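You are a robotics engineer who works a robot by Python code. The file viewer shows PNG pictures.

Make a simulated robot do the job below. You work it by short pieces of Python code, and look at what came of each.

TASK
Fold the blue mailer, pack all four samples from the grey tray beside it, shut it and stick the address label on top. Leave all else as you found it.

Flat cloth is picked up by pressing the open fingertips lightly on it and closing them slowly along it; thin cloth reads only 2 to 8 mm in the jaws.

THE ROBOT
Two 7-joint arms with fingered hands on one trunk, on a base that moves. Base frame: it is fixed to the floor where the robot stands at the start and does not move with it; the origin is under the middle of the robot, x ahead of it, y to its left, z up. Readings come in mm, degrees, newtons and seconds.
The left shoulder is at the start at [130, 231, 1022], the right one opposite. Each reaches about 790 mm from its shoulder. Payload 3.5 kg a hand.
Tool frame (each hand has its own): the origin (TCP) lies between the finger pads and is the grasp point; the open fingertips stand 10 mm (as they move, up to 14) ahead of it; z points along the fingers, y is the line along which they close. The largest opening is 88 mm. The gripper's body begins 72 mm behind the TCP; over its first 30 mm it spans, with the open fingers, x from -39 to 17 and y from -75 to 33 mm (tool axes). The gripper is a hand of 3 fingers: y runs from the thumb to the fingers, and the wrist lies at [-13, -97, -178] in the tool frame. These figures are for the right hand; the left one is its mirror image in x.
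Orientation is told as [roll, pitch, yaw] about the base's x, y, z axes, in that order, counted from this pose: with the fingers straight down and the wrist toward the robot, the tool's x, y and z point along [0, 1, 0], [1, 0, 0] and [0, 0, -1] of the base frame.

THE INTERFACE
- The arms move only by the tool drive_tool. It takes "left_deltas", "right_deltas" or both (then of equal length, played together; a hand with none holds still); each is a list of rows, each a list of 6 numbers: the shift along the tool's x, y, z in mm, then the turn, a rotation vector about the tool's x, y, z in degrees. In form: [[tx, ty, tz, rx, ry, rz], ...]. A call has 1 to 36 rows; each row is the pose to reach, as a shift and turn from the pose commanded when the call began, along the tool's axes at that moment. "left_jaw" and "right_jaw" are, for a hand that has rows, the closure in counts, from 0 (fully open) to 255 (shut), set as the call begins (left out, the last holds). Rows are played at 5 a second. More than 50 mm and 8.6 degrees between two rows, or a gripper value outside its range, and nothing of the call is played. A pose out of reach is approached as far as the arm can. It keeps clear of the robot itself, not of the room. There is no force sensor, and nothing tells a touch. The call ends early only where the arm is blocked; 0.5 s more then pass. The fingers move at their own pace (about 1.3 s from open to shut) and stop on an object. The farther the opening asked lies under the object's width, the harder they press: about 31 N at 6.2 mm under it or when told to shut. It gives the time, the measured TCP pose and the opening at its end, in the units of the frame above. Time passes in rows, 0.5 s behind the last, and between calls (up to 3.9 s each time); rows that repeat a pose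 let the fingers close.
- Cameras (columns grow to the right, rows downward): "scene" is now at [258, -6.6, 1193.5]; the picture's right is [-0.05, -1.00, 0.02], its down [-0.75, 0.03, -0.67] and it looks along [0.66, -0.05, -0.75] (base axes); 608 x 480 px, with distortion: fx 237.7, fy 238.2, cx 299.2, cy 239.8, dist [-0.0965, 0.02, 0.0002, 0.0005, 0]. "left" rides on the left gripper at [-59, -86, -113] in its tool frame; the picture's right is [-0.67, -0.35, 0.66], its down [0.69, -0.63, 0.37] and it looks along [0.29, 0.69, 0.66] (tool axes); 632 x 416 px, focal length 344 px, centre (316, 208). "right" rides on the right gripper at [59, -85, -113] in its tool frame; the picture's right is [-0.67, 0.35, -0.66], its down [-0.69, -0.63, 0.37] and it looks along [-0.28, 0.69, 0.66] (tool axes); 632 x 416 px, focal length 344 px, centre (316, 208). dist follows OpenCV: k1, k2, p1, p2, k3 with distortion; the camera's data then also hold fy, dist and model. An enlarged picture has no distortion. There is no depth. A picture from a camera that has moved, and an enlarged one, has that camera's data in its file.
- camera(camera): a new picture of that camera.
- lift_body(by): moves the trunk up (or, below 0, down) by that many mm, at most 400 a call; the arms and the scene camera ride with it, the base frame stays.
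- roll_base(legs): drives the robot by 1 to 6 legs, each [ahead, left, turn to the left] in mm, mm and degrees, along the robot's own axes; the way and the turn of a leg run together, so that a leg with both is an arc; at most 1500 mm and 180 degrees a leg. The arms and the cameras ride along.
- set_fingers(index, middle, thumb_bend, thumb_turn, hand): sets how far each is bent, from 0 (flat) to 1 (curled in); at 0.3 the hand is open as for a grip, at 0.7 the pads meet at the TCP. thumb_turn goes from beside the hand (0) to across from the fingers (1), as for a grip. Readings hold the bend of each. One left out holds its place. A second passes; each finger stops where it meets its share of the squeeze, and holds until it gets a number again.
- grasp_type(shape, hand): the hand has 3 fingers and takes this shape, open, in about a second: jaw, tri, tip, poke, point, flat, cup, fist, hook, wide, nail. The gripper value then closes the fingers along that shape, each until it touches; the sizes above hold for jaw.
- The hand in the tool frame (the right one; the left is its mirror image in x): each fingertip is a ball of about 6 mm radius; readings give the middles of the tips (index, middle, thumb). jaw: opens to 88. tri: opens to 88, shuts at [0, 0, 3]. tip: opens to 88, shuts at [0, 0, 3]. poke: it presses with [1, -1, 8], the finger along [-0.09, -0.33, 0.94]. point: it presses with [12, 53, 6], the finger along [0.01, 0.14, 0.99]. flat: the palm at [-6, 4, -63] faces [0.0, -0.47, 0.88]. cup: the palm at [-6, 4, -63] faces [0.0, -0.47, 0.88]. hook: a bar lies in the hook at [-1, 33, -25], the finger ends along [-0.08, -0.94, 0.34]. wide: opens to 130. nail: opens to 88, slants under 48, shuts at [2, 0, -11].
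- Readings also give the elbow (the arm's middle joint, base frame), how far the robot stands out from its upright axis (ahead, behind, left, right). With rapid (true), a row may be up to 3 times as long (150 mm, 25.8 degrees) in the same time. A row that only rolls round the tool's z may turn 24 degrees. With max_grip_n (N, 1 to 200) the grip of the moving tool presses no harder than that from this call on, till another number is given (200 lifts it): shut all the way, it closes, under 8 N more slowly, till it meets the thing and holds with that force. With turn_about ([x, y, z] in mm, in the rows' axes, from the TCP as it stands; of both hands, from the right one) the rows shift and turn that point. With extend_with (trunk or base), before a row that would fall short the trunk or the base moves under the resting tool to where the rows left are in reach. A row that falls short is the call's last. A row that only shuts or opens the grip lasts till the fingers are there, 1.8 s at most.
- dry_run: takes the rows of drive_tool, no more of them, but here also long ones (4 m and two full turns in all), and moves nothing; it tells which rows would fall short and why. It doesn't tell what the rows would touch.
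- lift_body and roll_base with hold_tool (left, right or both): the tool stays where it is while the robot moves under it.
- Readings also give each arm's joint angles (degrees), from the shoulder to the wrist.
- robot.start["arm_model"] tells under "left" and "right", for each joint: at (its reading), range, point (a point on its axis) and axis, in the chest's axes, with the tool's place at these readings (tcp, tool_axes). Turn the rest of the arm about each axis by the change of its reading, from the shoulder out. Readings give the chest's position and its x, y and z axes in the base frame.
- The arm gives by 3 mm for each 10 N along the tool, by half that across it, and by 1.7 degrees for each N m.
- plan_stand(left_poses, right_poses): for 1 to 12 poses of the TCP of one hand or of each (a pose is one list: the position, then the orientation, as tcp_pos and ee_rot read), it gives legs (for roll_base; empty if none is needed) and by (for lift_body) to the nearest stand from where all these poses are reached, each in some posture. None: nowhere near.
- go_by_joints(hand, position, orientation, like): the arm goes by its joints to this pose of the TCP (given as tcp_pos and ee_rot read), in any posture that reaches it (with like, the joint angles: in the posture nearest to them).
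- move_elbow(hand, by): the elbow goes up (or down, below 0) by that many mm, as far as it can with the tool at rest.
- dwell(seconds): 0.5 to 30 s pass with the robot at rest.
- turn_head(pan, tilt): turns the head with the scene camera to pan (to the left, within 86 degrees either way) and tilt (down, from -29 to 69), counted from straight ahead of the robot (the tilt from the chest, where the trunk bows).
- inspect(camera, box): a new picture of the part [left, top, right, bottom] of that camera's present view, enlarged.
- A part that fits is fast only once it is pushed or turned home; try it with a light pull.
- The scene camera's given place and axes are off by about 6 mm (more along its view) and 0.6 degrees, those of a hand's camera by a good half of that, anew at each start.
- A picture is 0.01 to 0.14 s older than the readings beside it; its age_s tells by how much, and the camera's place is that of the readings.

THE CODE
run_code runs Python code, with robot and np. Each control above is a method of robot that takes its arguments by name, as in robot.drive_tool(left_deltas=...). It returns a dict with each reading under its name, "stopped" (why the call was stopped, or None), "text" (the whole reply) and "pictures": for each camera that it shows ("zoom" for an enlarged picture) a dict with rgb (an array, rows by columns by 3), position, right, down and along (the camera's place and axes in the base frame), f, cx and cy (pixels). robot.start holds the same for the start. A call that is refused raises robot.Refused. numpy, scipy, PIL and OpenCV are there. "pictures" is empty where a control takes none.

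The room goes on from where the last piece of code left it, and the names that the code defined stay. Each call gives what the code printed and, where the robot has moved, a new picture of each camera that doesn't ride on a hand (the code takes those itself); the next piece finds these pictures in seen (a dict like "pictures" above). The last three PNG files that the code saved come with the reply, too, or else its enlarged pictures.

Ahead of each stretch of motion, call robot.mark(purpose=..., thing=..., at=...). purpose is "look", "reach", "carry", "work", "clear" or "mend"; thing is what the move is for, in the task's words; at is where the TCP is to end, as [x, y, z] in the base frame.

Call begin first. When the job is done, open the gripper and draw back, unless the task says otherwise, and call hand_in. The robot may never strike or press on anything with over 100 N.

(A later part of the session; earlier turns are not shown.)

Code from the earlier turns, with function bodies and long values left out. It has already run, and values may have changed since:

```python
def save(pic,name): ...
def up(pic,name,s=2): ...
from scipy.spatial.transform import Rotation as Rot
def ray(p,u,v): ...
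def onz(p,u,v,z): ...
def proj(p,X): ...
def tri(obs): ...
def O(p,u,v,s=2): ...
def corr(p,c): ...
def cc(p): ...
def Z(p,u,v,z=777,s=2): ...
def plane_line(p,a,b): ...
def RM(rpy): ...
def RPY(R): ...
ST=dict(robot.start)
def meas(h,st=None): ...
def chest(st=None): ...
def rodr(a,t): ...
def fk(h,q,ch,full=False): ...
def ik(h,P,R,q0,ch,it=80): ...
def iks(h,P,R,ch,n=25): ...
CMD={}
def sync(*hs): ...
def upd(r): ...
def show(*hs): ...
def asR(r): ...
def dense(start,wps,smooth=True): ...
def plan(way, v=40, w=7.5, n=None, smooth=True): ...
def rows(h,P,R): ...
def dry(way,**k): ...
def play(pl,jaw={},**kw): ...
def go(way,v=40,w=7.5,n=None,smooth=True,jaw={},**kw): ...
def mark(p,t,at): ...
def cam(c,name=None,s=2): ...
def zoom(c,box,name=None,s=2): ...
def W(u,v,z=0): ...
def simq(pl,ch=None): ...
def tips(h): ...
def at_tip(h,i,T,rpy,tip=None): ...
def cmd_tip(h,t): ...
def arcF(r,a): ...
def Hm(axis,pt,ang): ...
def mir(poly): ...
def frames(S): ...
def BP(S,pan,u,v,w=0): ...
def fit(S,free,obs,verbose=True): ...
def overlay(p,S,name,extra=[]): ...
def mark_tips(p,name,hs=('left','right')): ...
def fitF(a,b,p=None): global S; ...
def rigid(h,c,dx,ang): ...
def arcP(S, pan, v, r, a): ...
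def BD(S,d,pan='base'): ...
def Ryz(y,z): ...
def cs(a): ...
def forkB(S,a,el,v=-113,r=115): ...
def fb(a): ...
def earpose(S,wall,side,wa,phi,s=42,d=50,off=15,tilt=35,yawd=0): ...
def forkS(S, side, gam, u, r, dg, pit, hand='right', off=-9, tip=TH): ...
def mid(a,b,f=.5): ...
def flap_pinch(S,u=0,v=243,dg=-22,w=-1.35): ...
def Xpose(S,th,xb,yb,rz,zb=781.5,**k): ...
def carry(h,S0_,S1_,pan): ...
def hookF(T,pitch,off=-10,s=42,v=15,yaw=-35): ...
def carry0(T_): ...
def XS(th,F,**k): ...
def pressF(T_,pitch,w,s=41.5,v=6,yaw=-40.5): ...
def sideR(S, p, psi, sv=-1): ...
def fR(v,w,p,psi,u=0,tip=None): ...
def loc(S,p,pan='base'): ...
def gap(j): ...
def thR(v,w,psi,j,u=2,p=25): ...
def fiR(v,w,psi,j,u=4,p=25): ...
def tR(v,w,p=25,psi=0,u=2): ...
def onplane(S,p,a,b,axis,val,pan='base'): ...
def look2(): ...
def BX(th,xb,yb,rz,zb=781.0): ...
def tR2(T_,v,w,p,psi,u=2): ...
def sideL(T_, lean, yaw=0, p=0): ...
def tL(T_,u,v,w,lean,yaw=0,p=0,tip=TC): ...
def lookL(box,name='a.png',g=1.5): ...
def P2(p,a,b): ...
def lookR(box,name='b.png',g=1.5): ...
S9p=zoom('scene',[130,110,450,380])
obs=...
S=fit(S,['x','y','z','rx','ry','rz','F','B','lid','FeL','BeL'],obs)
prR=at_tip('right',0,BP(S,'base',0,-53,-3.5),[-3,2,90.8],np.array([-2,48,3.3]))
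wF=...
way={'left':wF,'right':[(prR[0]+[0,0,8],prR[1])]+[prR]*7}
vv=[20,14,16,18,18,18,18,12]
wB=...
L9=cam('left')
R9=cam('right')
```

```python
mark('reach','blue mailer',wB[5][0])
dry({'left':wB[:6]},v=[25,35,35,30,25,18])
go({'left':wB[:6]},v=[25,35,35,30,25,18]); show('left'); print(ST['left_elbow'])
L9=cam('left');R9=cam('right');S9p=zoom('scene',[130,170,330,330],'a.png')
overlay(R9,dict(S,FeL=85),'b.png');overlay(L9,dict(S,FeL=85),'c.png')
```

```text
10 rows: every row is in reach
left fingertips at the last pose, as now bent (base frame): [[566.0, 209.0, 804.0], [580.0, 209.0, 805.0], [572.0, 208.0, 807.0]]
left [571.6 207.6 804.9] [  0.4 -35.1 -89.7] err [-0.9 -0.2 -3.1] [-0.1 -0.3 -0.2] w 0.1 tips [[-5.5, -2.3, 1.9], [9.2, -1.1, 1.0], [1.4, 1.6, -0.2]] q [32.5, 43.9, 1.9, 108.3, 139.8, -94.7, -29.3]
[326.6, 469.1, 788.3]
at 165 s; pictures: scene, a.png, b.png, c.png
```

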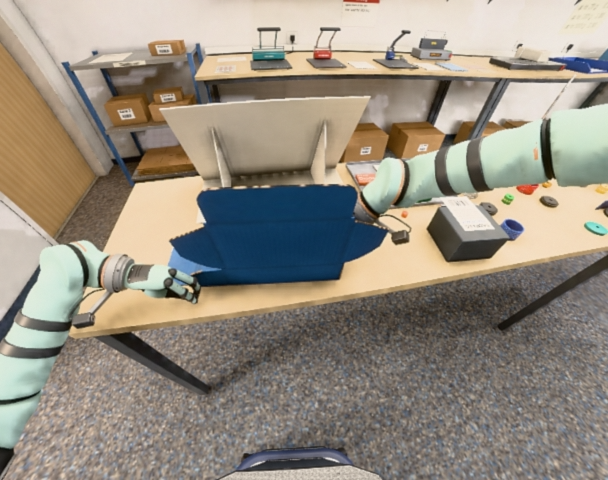

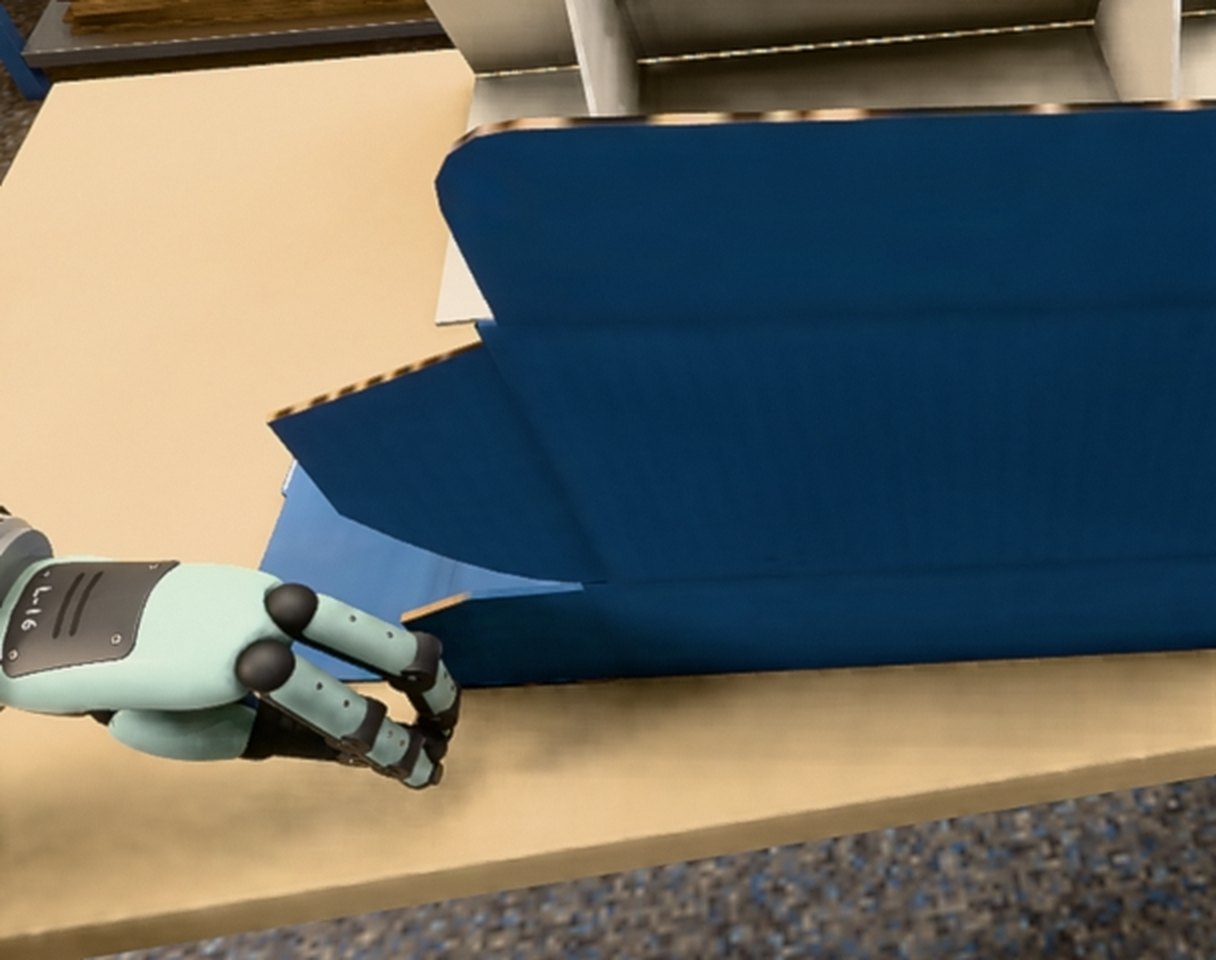

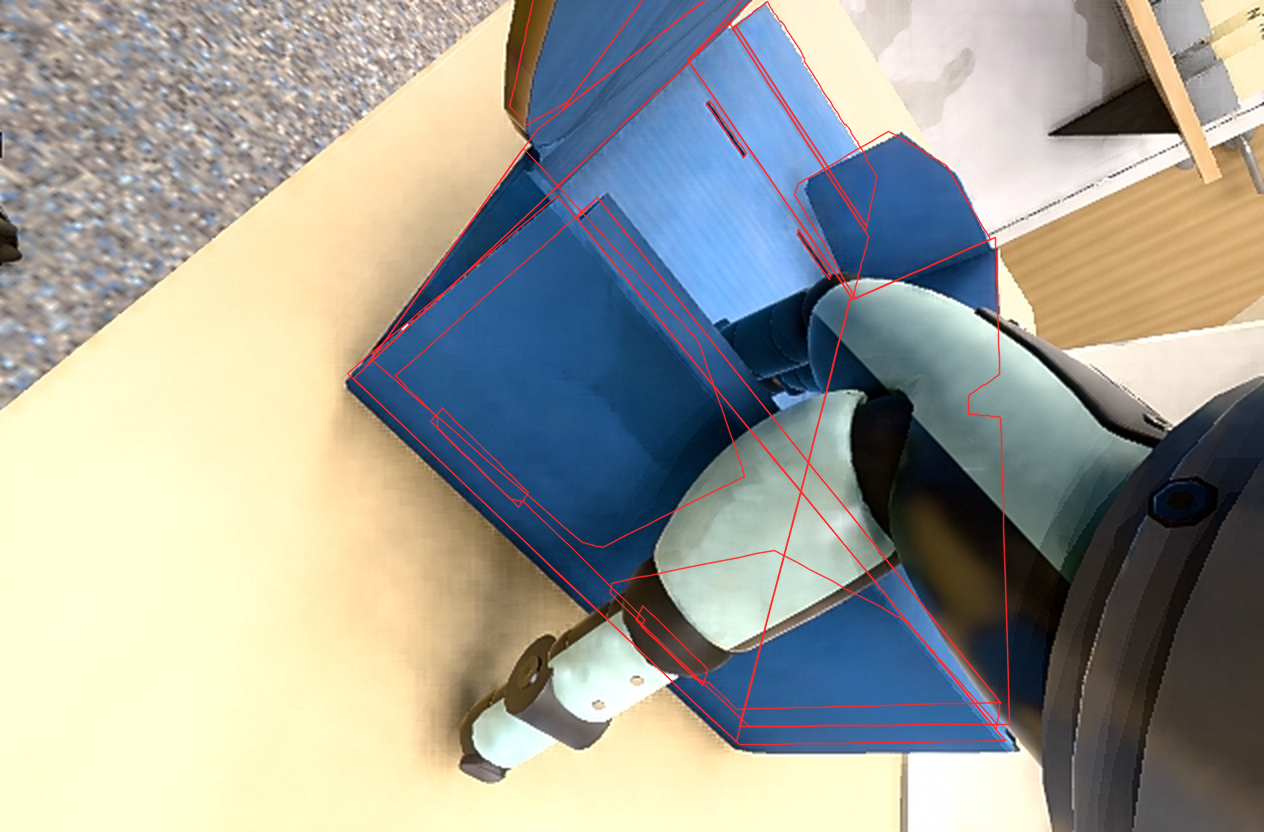

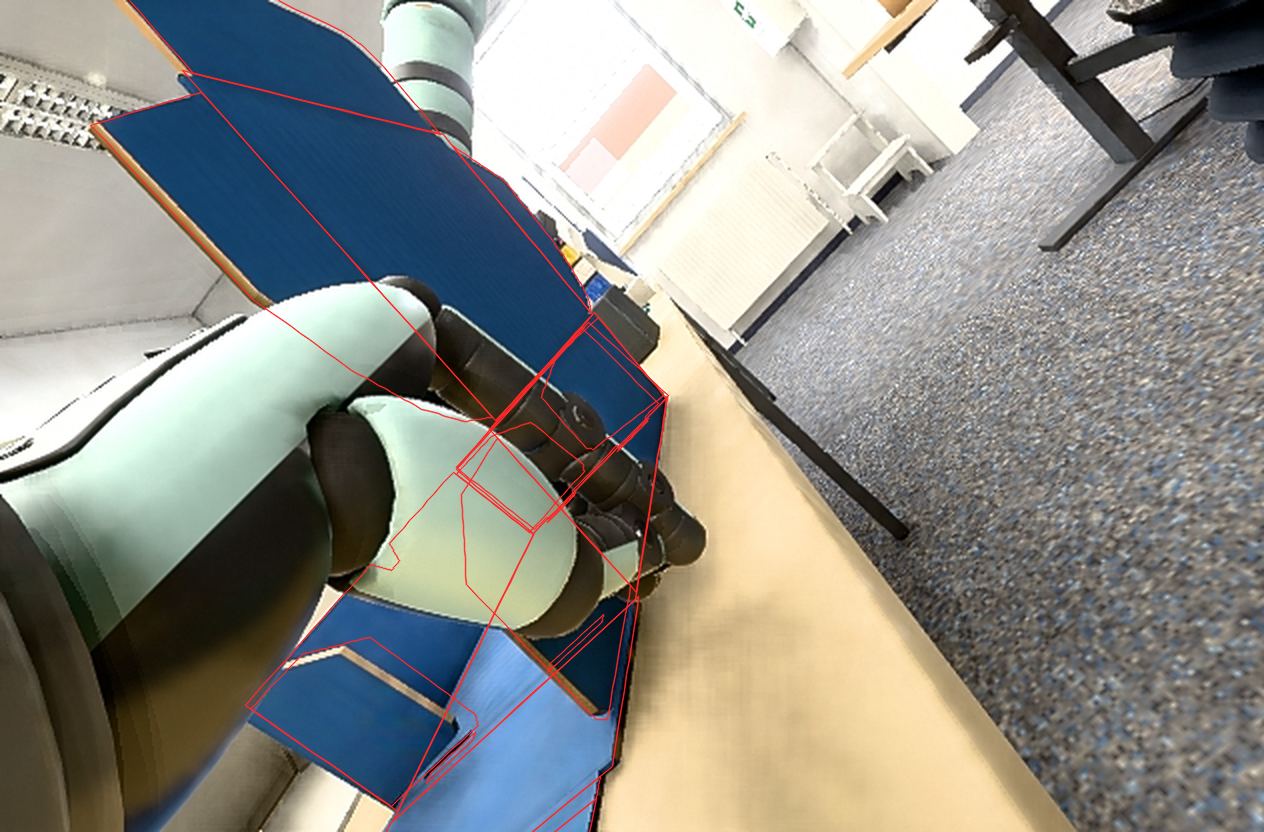

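```python
wB[-1]=tL(S,-41,68,25,32)
mark('work','blue mailer',wB[-1][0])
go({'left':wB[6:]},v=[16,18,18,18,18,12]); show()
L9=cam('left');R9=cam('right')
overlay(R9,dict(S,FeL=75,BeL=165),'b.png');overlay(L9,dict(S,FeL=75,BeL=165),'c.png')
```

```text
left [635.2 113.6 807. ] [  0.2 -31.8 -89.3] err [-1.9  2.1 -1.1] [ 0.2 -0.2  0.1] w 0.1 tips [[-5.5, -2.3, 1.9], [9.2, -1.1, 1.0], [1.4, 1.6, -0.2]] q [49.3, 34.5, -10.3, 98.6, 124.7, -90.1, -25.0]
right [678.1 -58.1 792.1] [-3.3  0.2 91. ] err [ 0.3 -0.9  9.9] [ 1.8 -0.3  0.2] w 88.2 tips [[4.5, 49.8, 2.0], [-9.2, 50.4, 3.5], [-0.5, -50.8, 1.3]] q [131.9, 51.5, -132.5, 91.5, -14.7, 37.8, 81.7]
at 168 s; pictures: scene, b.png, c.png
```

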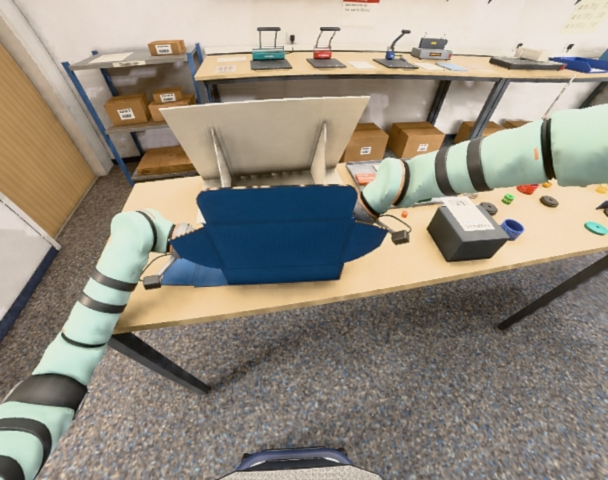

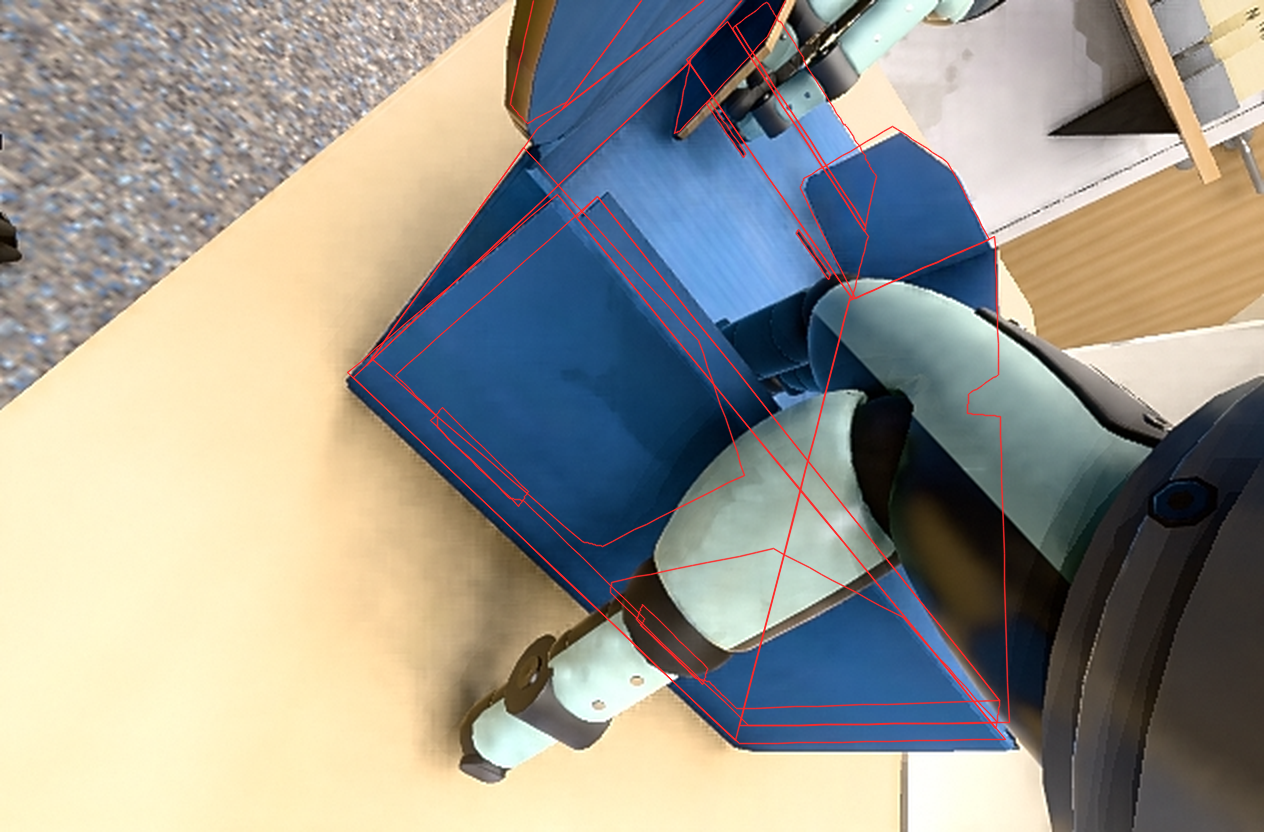

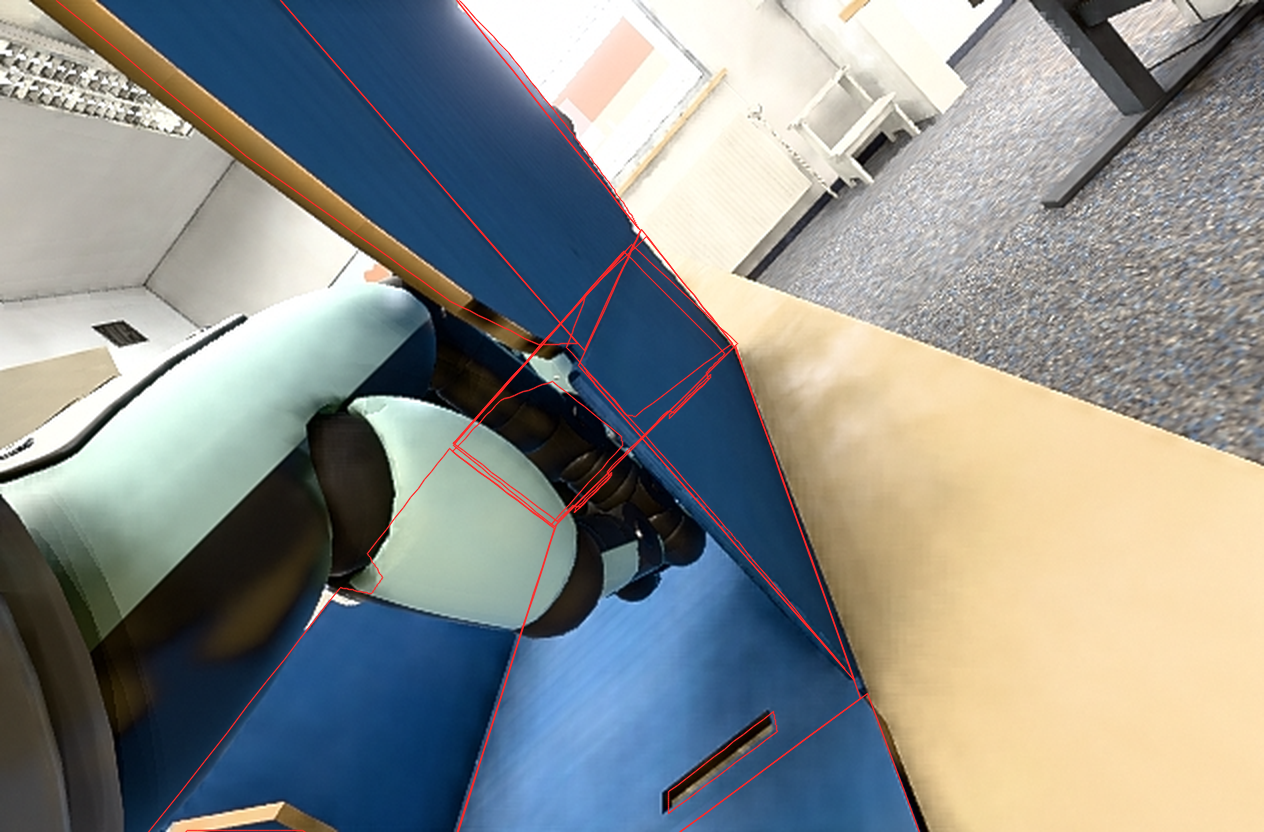

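```python
S.update(FeL=75,BeL=80)
def THj(j): return np.array([0,-gap(j)/2-1.0,2.2])
def TFj(j): return np.array([2,gap(j)/2-1.8,3.0])
def rotU(pose,ang,c):
    Q=Rot.from_rotvec(BD(S,[1,0,0])*np.radians(ang)).as_matrix();return (c+Q@(pose[0]-c),Q@pose[1])
pin=tR2(S,-112,34,-3,0,u=0); edge=BP(S,'base',0,-117,-2.7)
# first stretch: left climbs out of the box shut, right lifts and shuts on the wall
wl=[tL(S,-31,70,48,24),tL(S,-16,88,88,22),tL(S,0,165,102,28),tL(S,8,235,80,35)]
wr=[tR2(S,-104,22,-3,-1,u=0),tR2(S,-110,33,-3,0,u=0),pin,pin]
mark('reach','blue mailer',tL(S,10,284,10,40,tip=THj(100))[0])
go({'left':wl,'right':wr},v=[16,24,36,38],jaw={'right':255}); show()
t1=rotU(pin,3.5,edge);t2=rotU(pin,6.5,edge)
go({'left':[tL(S,10,284,30,39,tip=THj(100)),tL(S,10,284,10,40,tip=THj(100))],'right':[(t1[0]+[0,0,-2],t1[1]),(t2[0]+[0,0,-3.5],t2[1])]},v=[16,9],w=2.5,jaw={'left':100}); show()
L9=cam('left');R9=cam('right');S9p=zoom('scene',[130,170,330,330],'a.png')
overlay(R9,S,'b.png');overlay(L9,S,'c.png')
```

```text
left [681.6 280.2 862. ] [ -0.3 -34.9 -89.1] err [-1.8  2.6 -0.5] [ 0.1  0.2 -0. ] w 0.1 tips [[-5.5, -2.3, 1.9], [9.2, -1.1, 1.0], [1.4, 1.6, -0.2]] q [55.1, 50.9, -2.3, 75.4, 155.3, -111.1, -30.5]
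right [680.3 -67.6 818.3] [-3.1  0.3 90.9] err [0.4 0.1 0.8] [-0.3 -0.1  0.1] w 10.6 tips [[5.2, 8.1, 3.9], [-8.7, 10.8, 3.0], [0.6, -14.0, 2.9]] q [135.1, 54.5, -132.3, 92.1, -18.6, 42.1, 83.6]
left [683.8 298.5 814.2] [ -0.2 -39.7 -89.3] err [-1.3  0.2 -1.3] [ 0.3  0.2 -0.2] w 53.3 tips [[-5.1, 32.4, 2.6], [9.6, 33.3, 4.7], [0.1, -33.2, 2.7]] q [52.1, 47.6, -0.9, 66.9, 158.4, -115.4, -38.3]
right [680.3 -72.9 818.1] [-3.3 -6.5 90.5] err [ 0.4 -0.7  3.8] [ 0.  -0.3 -0.3] w 0.5 tips [[5.4, 4.5, 3.3], [-12.4, 5.8, 2.5], [-1.6, -10.0, 2.1]] q [129.7, 59.6, -127.2, 92.7, -16.0, 42.2, 78.0]
at 172 s; pictures: scene, a.png, b.png, c.png
```

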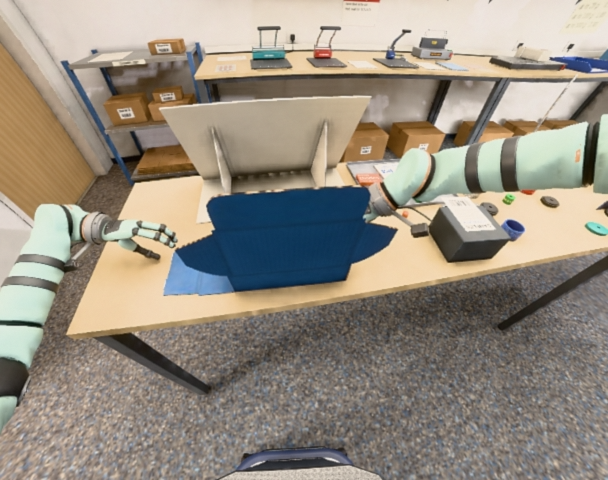

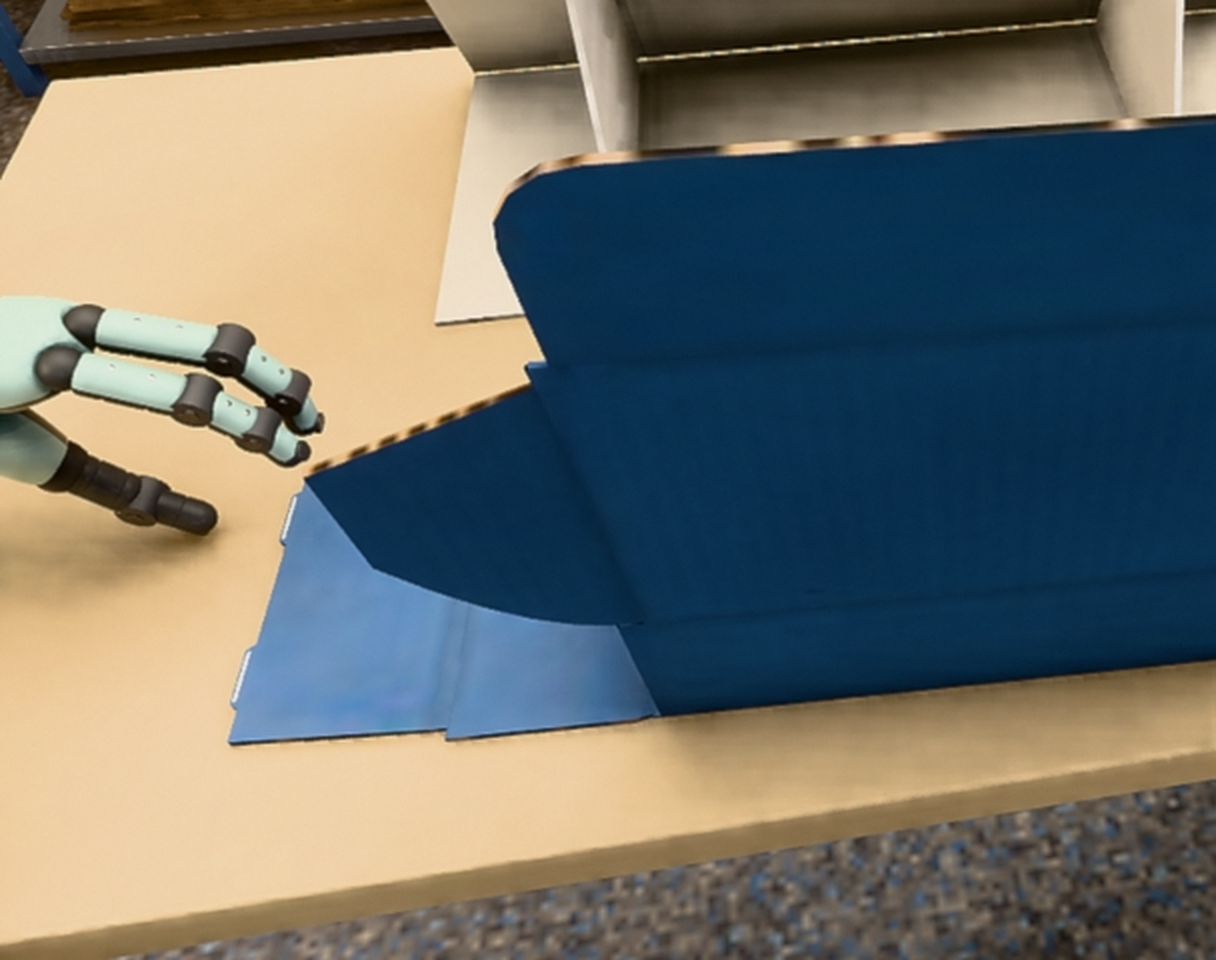

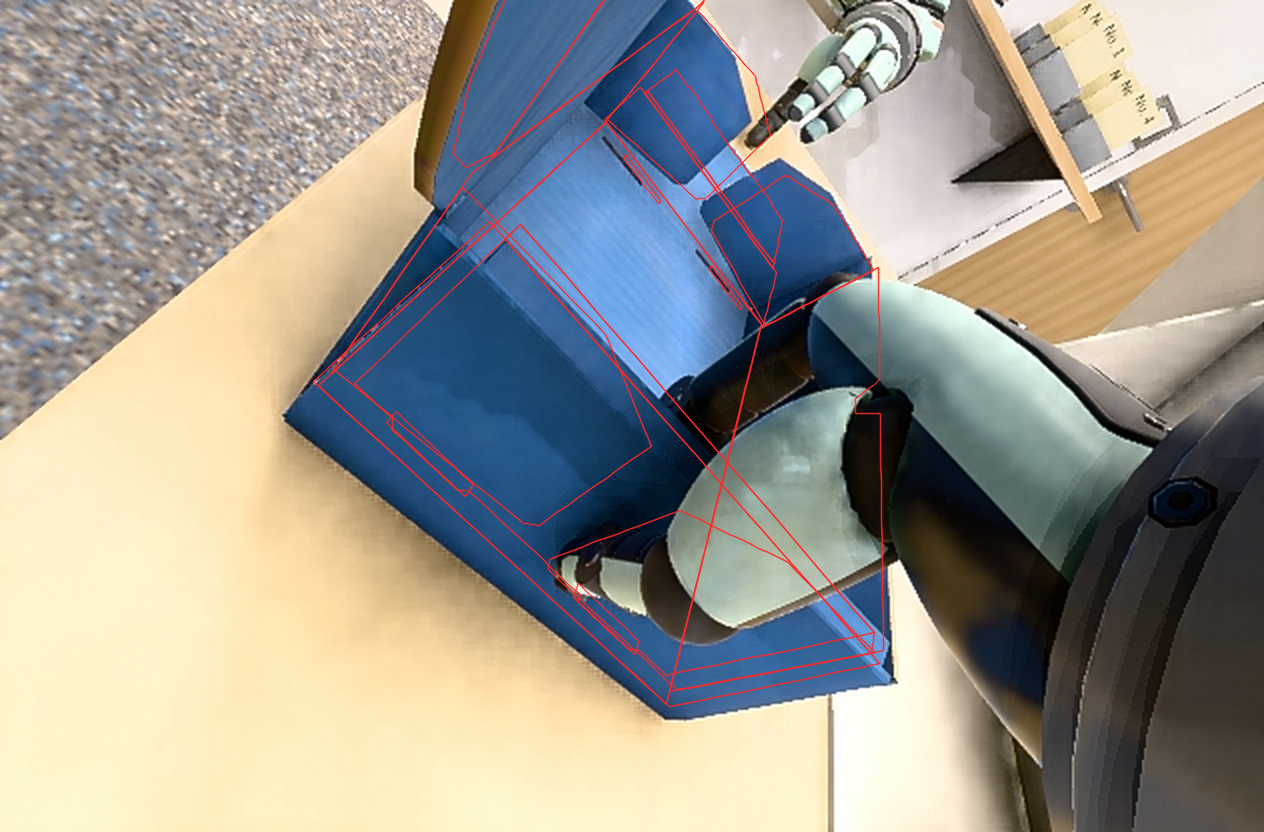

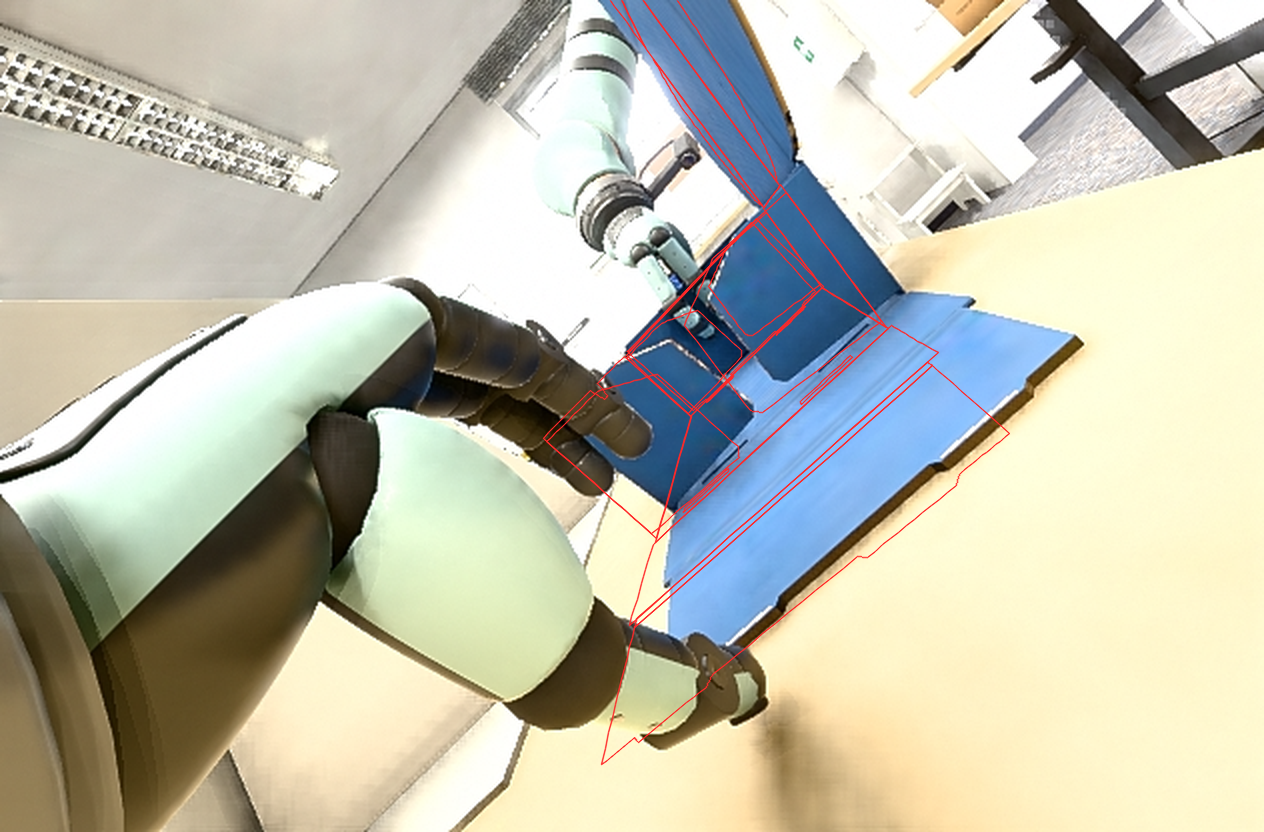

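```python
obs=[(('dL',-238.3,161.6),S9p,305,477),(('iL',-61.3,255.4),S9p,231,741),(('oL',-68,183),S9p,445,738),(('oR',-68,-115.2,-2.7),R9,283,417),(('oR',68,-115.2,-2.7),R9,665,719),(('oR',68,-183,-2.7),R9,895,684),(('iL',-61.3,255.4),L9,1078,336),(('oL',-68,183),L9,970,296),(('oL',68,183),L9,665,581),(('FeL',117,173.3),L9,668,341),(('BeL',-117,173.3),L9,708,288),(('FeL',117,173.3),R9,780,159),(('B',-136.3,111),L9,800,162)]
S=fit(S,['x','y','z','rx','ry','rz','FeL','BeL','oL'],obs)
overlay(L9,S,'c.png')
for t in tips('right'): print(loc(S,t))
for t in tips('left'): print(loc(S,t))
```

```text
{'x': 671.9, 'y': 35.2, 'z': 783.8, 'rz': 4.6, 'ry': -0.5, 'rx': 0.1, 'F': 87.9, 'B': 82.1, 'FeL': 63.1, 'FeR': 88.2, 'lid': -0.1, 'dR': 1.3, 'BeR': 88.7, 'BeL': 76.6, 'dL': -3.0, 'oR': 90.0, 'bR': 82.0, 'iR': 98.0, 'oL': -0.6} res [ 5.  3.  3.  4. 12.  2.  1.  2.  4.  8.  0. 11.  8.]
[  -4.9 -104.2   31.8]
[  13.1 -104.3   33.6]
[   1.  -119.4   31.7]
[ 26.7 237.8  48.9]
[ 41.3 234.7  47.7]
[ 35.  288.2   6.3]
at 172 s; pictures: c.png
```

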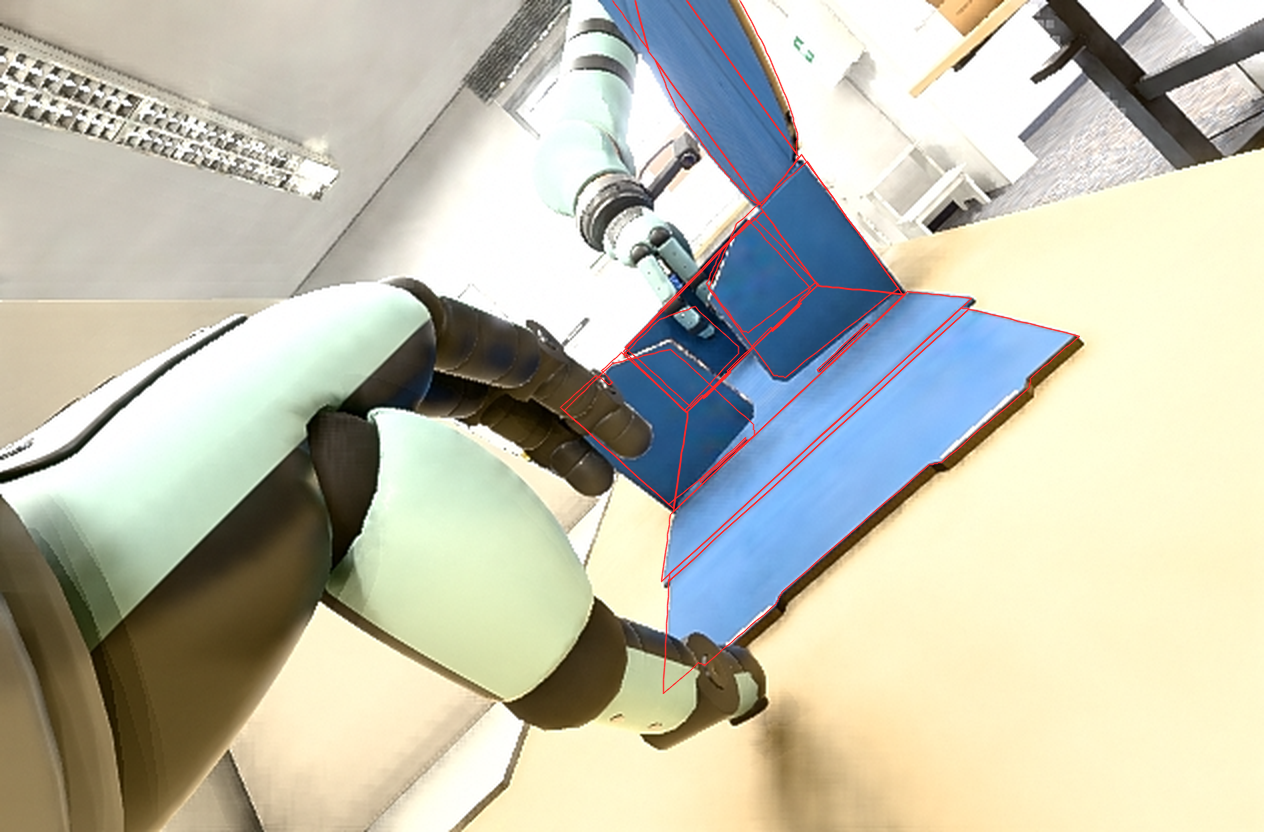

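```python
S.update(z=780.8,ry=0,rx=0,oL=0,FeL=73,BeL=78)
def rotV(pose,ang,c):
    Q=Rot.from_rotvec(BD(S,[0,1,0])*np.radians(ang)).as_matrix();return (c+Q@(pose[0]-c),Q@pose[1])
eB=BP(S,'base',-68,0,-2.7); pin0=(meas('right')[0]+[0,1,0],sideR(S,-3,1))
wr=[rotV(pin0,-7,eB),rotV(pin0,-15,eB)]
mark('work','blue mailer',wr[-1][0])
l0=tL(S,40,284,9,40,tip=THj(100))
go({'right':wr,'left':[l0,l0]},v=8,w=4.5); show()
L9=cam('left','c.png');S9p=zoom('scene',[130,170,330,330],'a.png')
```

```text
left [691.6 292.9 812.8] [  0.1 -40.3 -85.4] err [ 0.6  0.3 -1.7] [-0.3 -0.1  0.1] w 53.3 tips [[-5.1, 32.4, 2.6], [9.6, 33.3, 4.7], [0.1, -33.2, 2.7]] q [50.3, 46.4, 1.1, 69.6, 153.6, -109.7, -39.2]
right [668.  -73.6 834.8] [-18.1  -1.   94.8] err [ 0.3 -0.7  0.7] [ 0.  -0.1 -0. ] w 0.4 tips [[5.4, 4.5, 3.3], [-11.1, 4.9, 2.3], [0.2, -11.4, 2.5]] q [139.2, 63.0, -132.6, 106.7, -20.7, 24.3, 81.8]
at 174 s; pictures: scene, c.png, a.png
```

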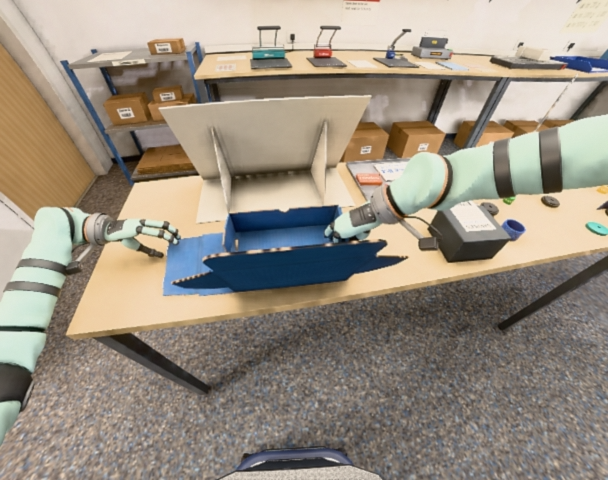

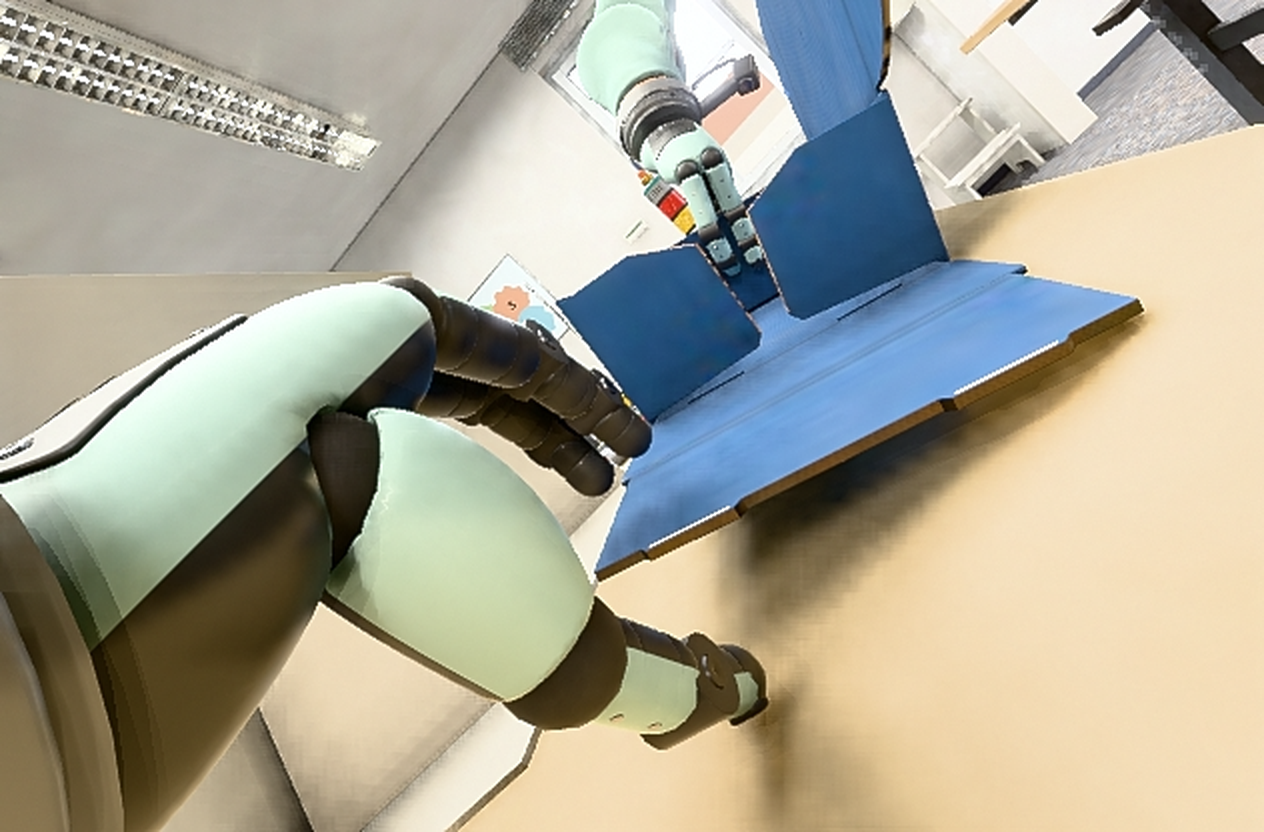

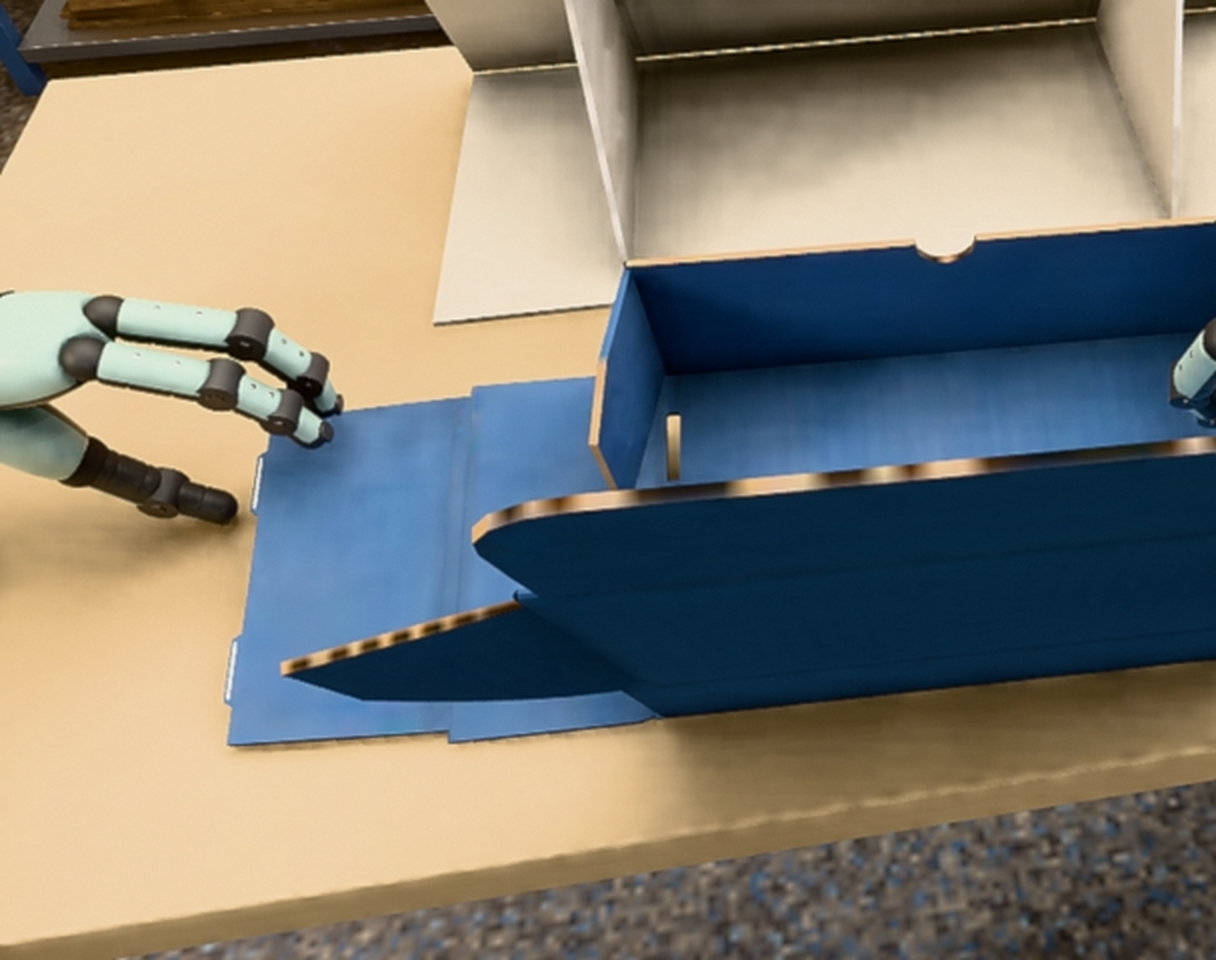

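```python
l1=tL(S,36,236,8.5,40,tip=THj(100))
mark('reach','blue mailer',l1[0])
go({'left':[l1,l1,l1],'right':[CMD['right'],rotV(pin0,-7,eB),(pin0[0]+[0,0,-3],pin0[1])]},v=[14,9,9],w=5)
prR=at_tip('right',0,BP(S,'base',4,-53,-3.5),sideR(S,-3,-2),np.array([-2,48,3.3]))
mark('work','blue mailer',prR[0])
go({'right':[(prR[0]+[0,0,26],prR[1]),(prR[0]+[0,0,10],prR[1]),prR]},v=[3.5,8,6],jaw={'right':0}); show()
L9=cam('left');R9=cam('right');S9p=zoom('scene',[130,170,330,330],'a.png')
overlay(R9,S,'b.png');overlay(L9,S,'c.png')
```

```text
left [688.9 247.4 811.5] [  0.1 -40.1 -85.5] err [-2.   2.5 -2.5] [-0.1 -0.1 -0. ] w 53.4 tips [[-5.1, 32.4, 2.6], [9.6, 33.3, 4.7], [-0.3, -34.6, 3.0]] q [50.0, 42.2, -0.3, 75.7, 146.5, -103.0, -38.4]
right [680.1 -63.9 790.4] [-3.3  0.6 94.6] err [-1.6  0.8  8.2] [ 1.4 -0.2  0. ] w 77.3 tips [[4.7, 53.4, -0.3], [-8.5, 49.0, 2.2], [0.9, -58.6, -3.5]] q [129.6, 52.1, -129.8, 88.7, -19.9, 43.0, 79.5]
at 178 s; pictures: scene, a.png, b.png, c.png
```

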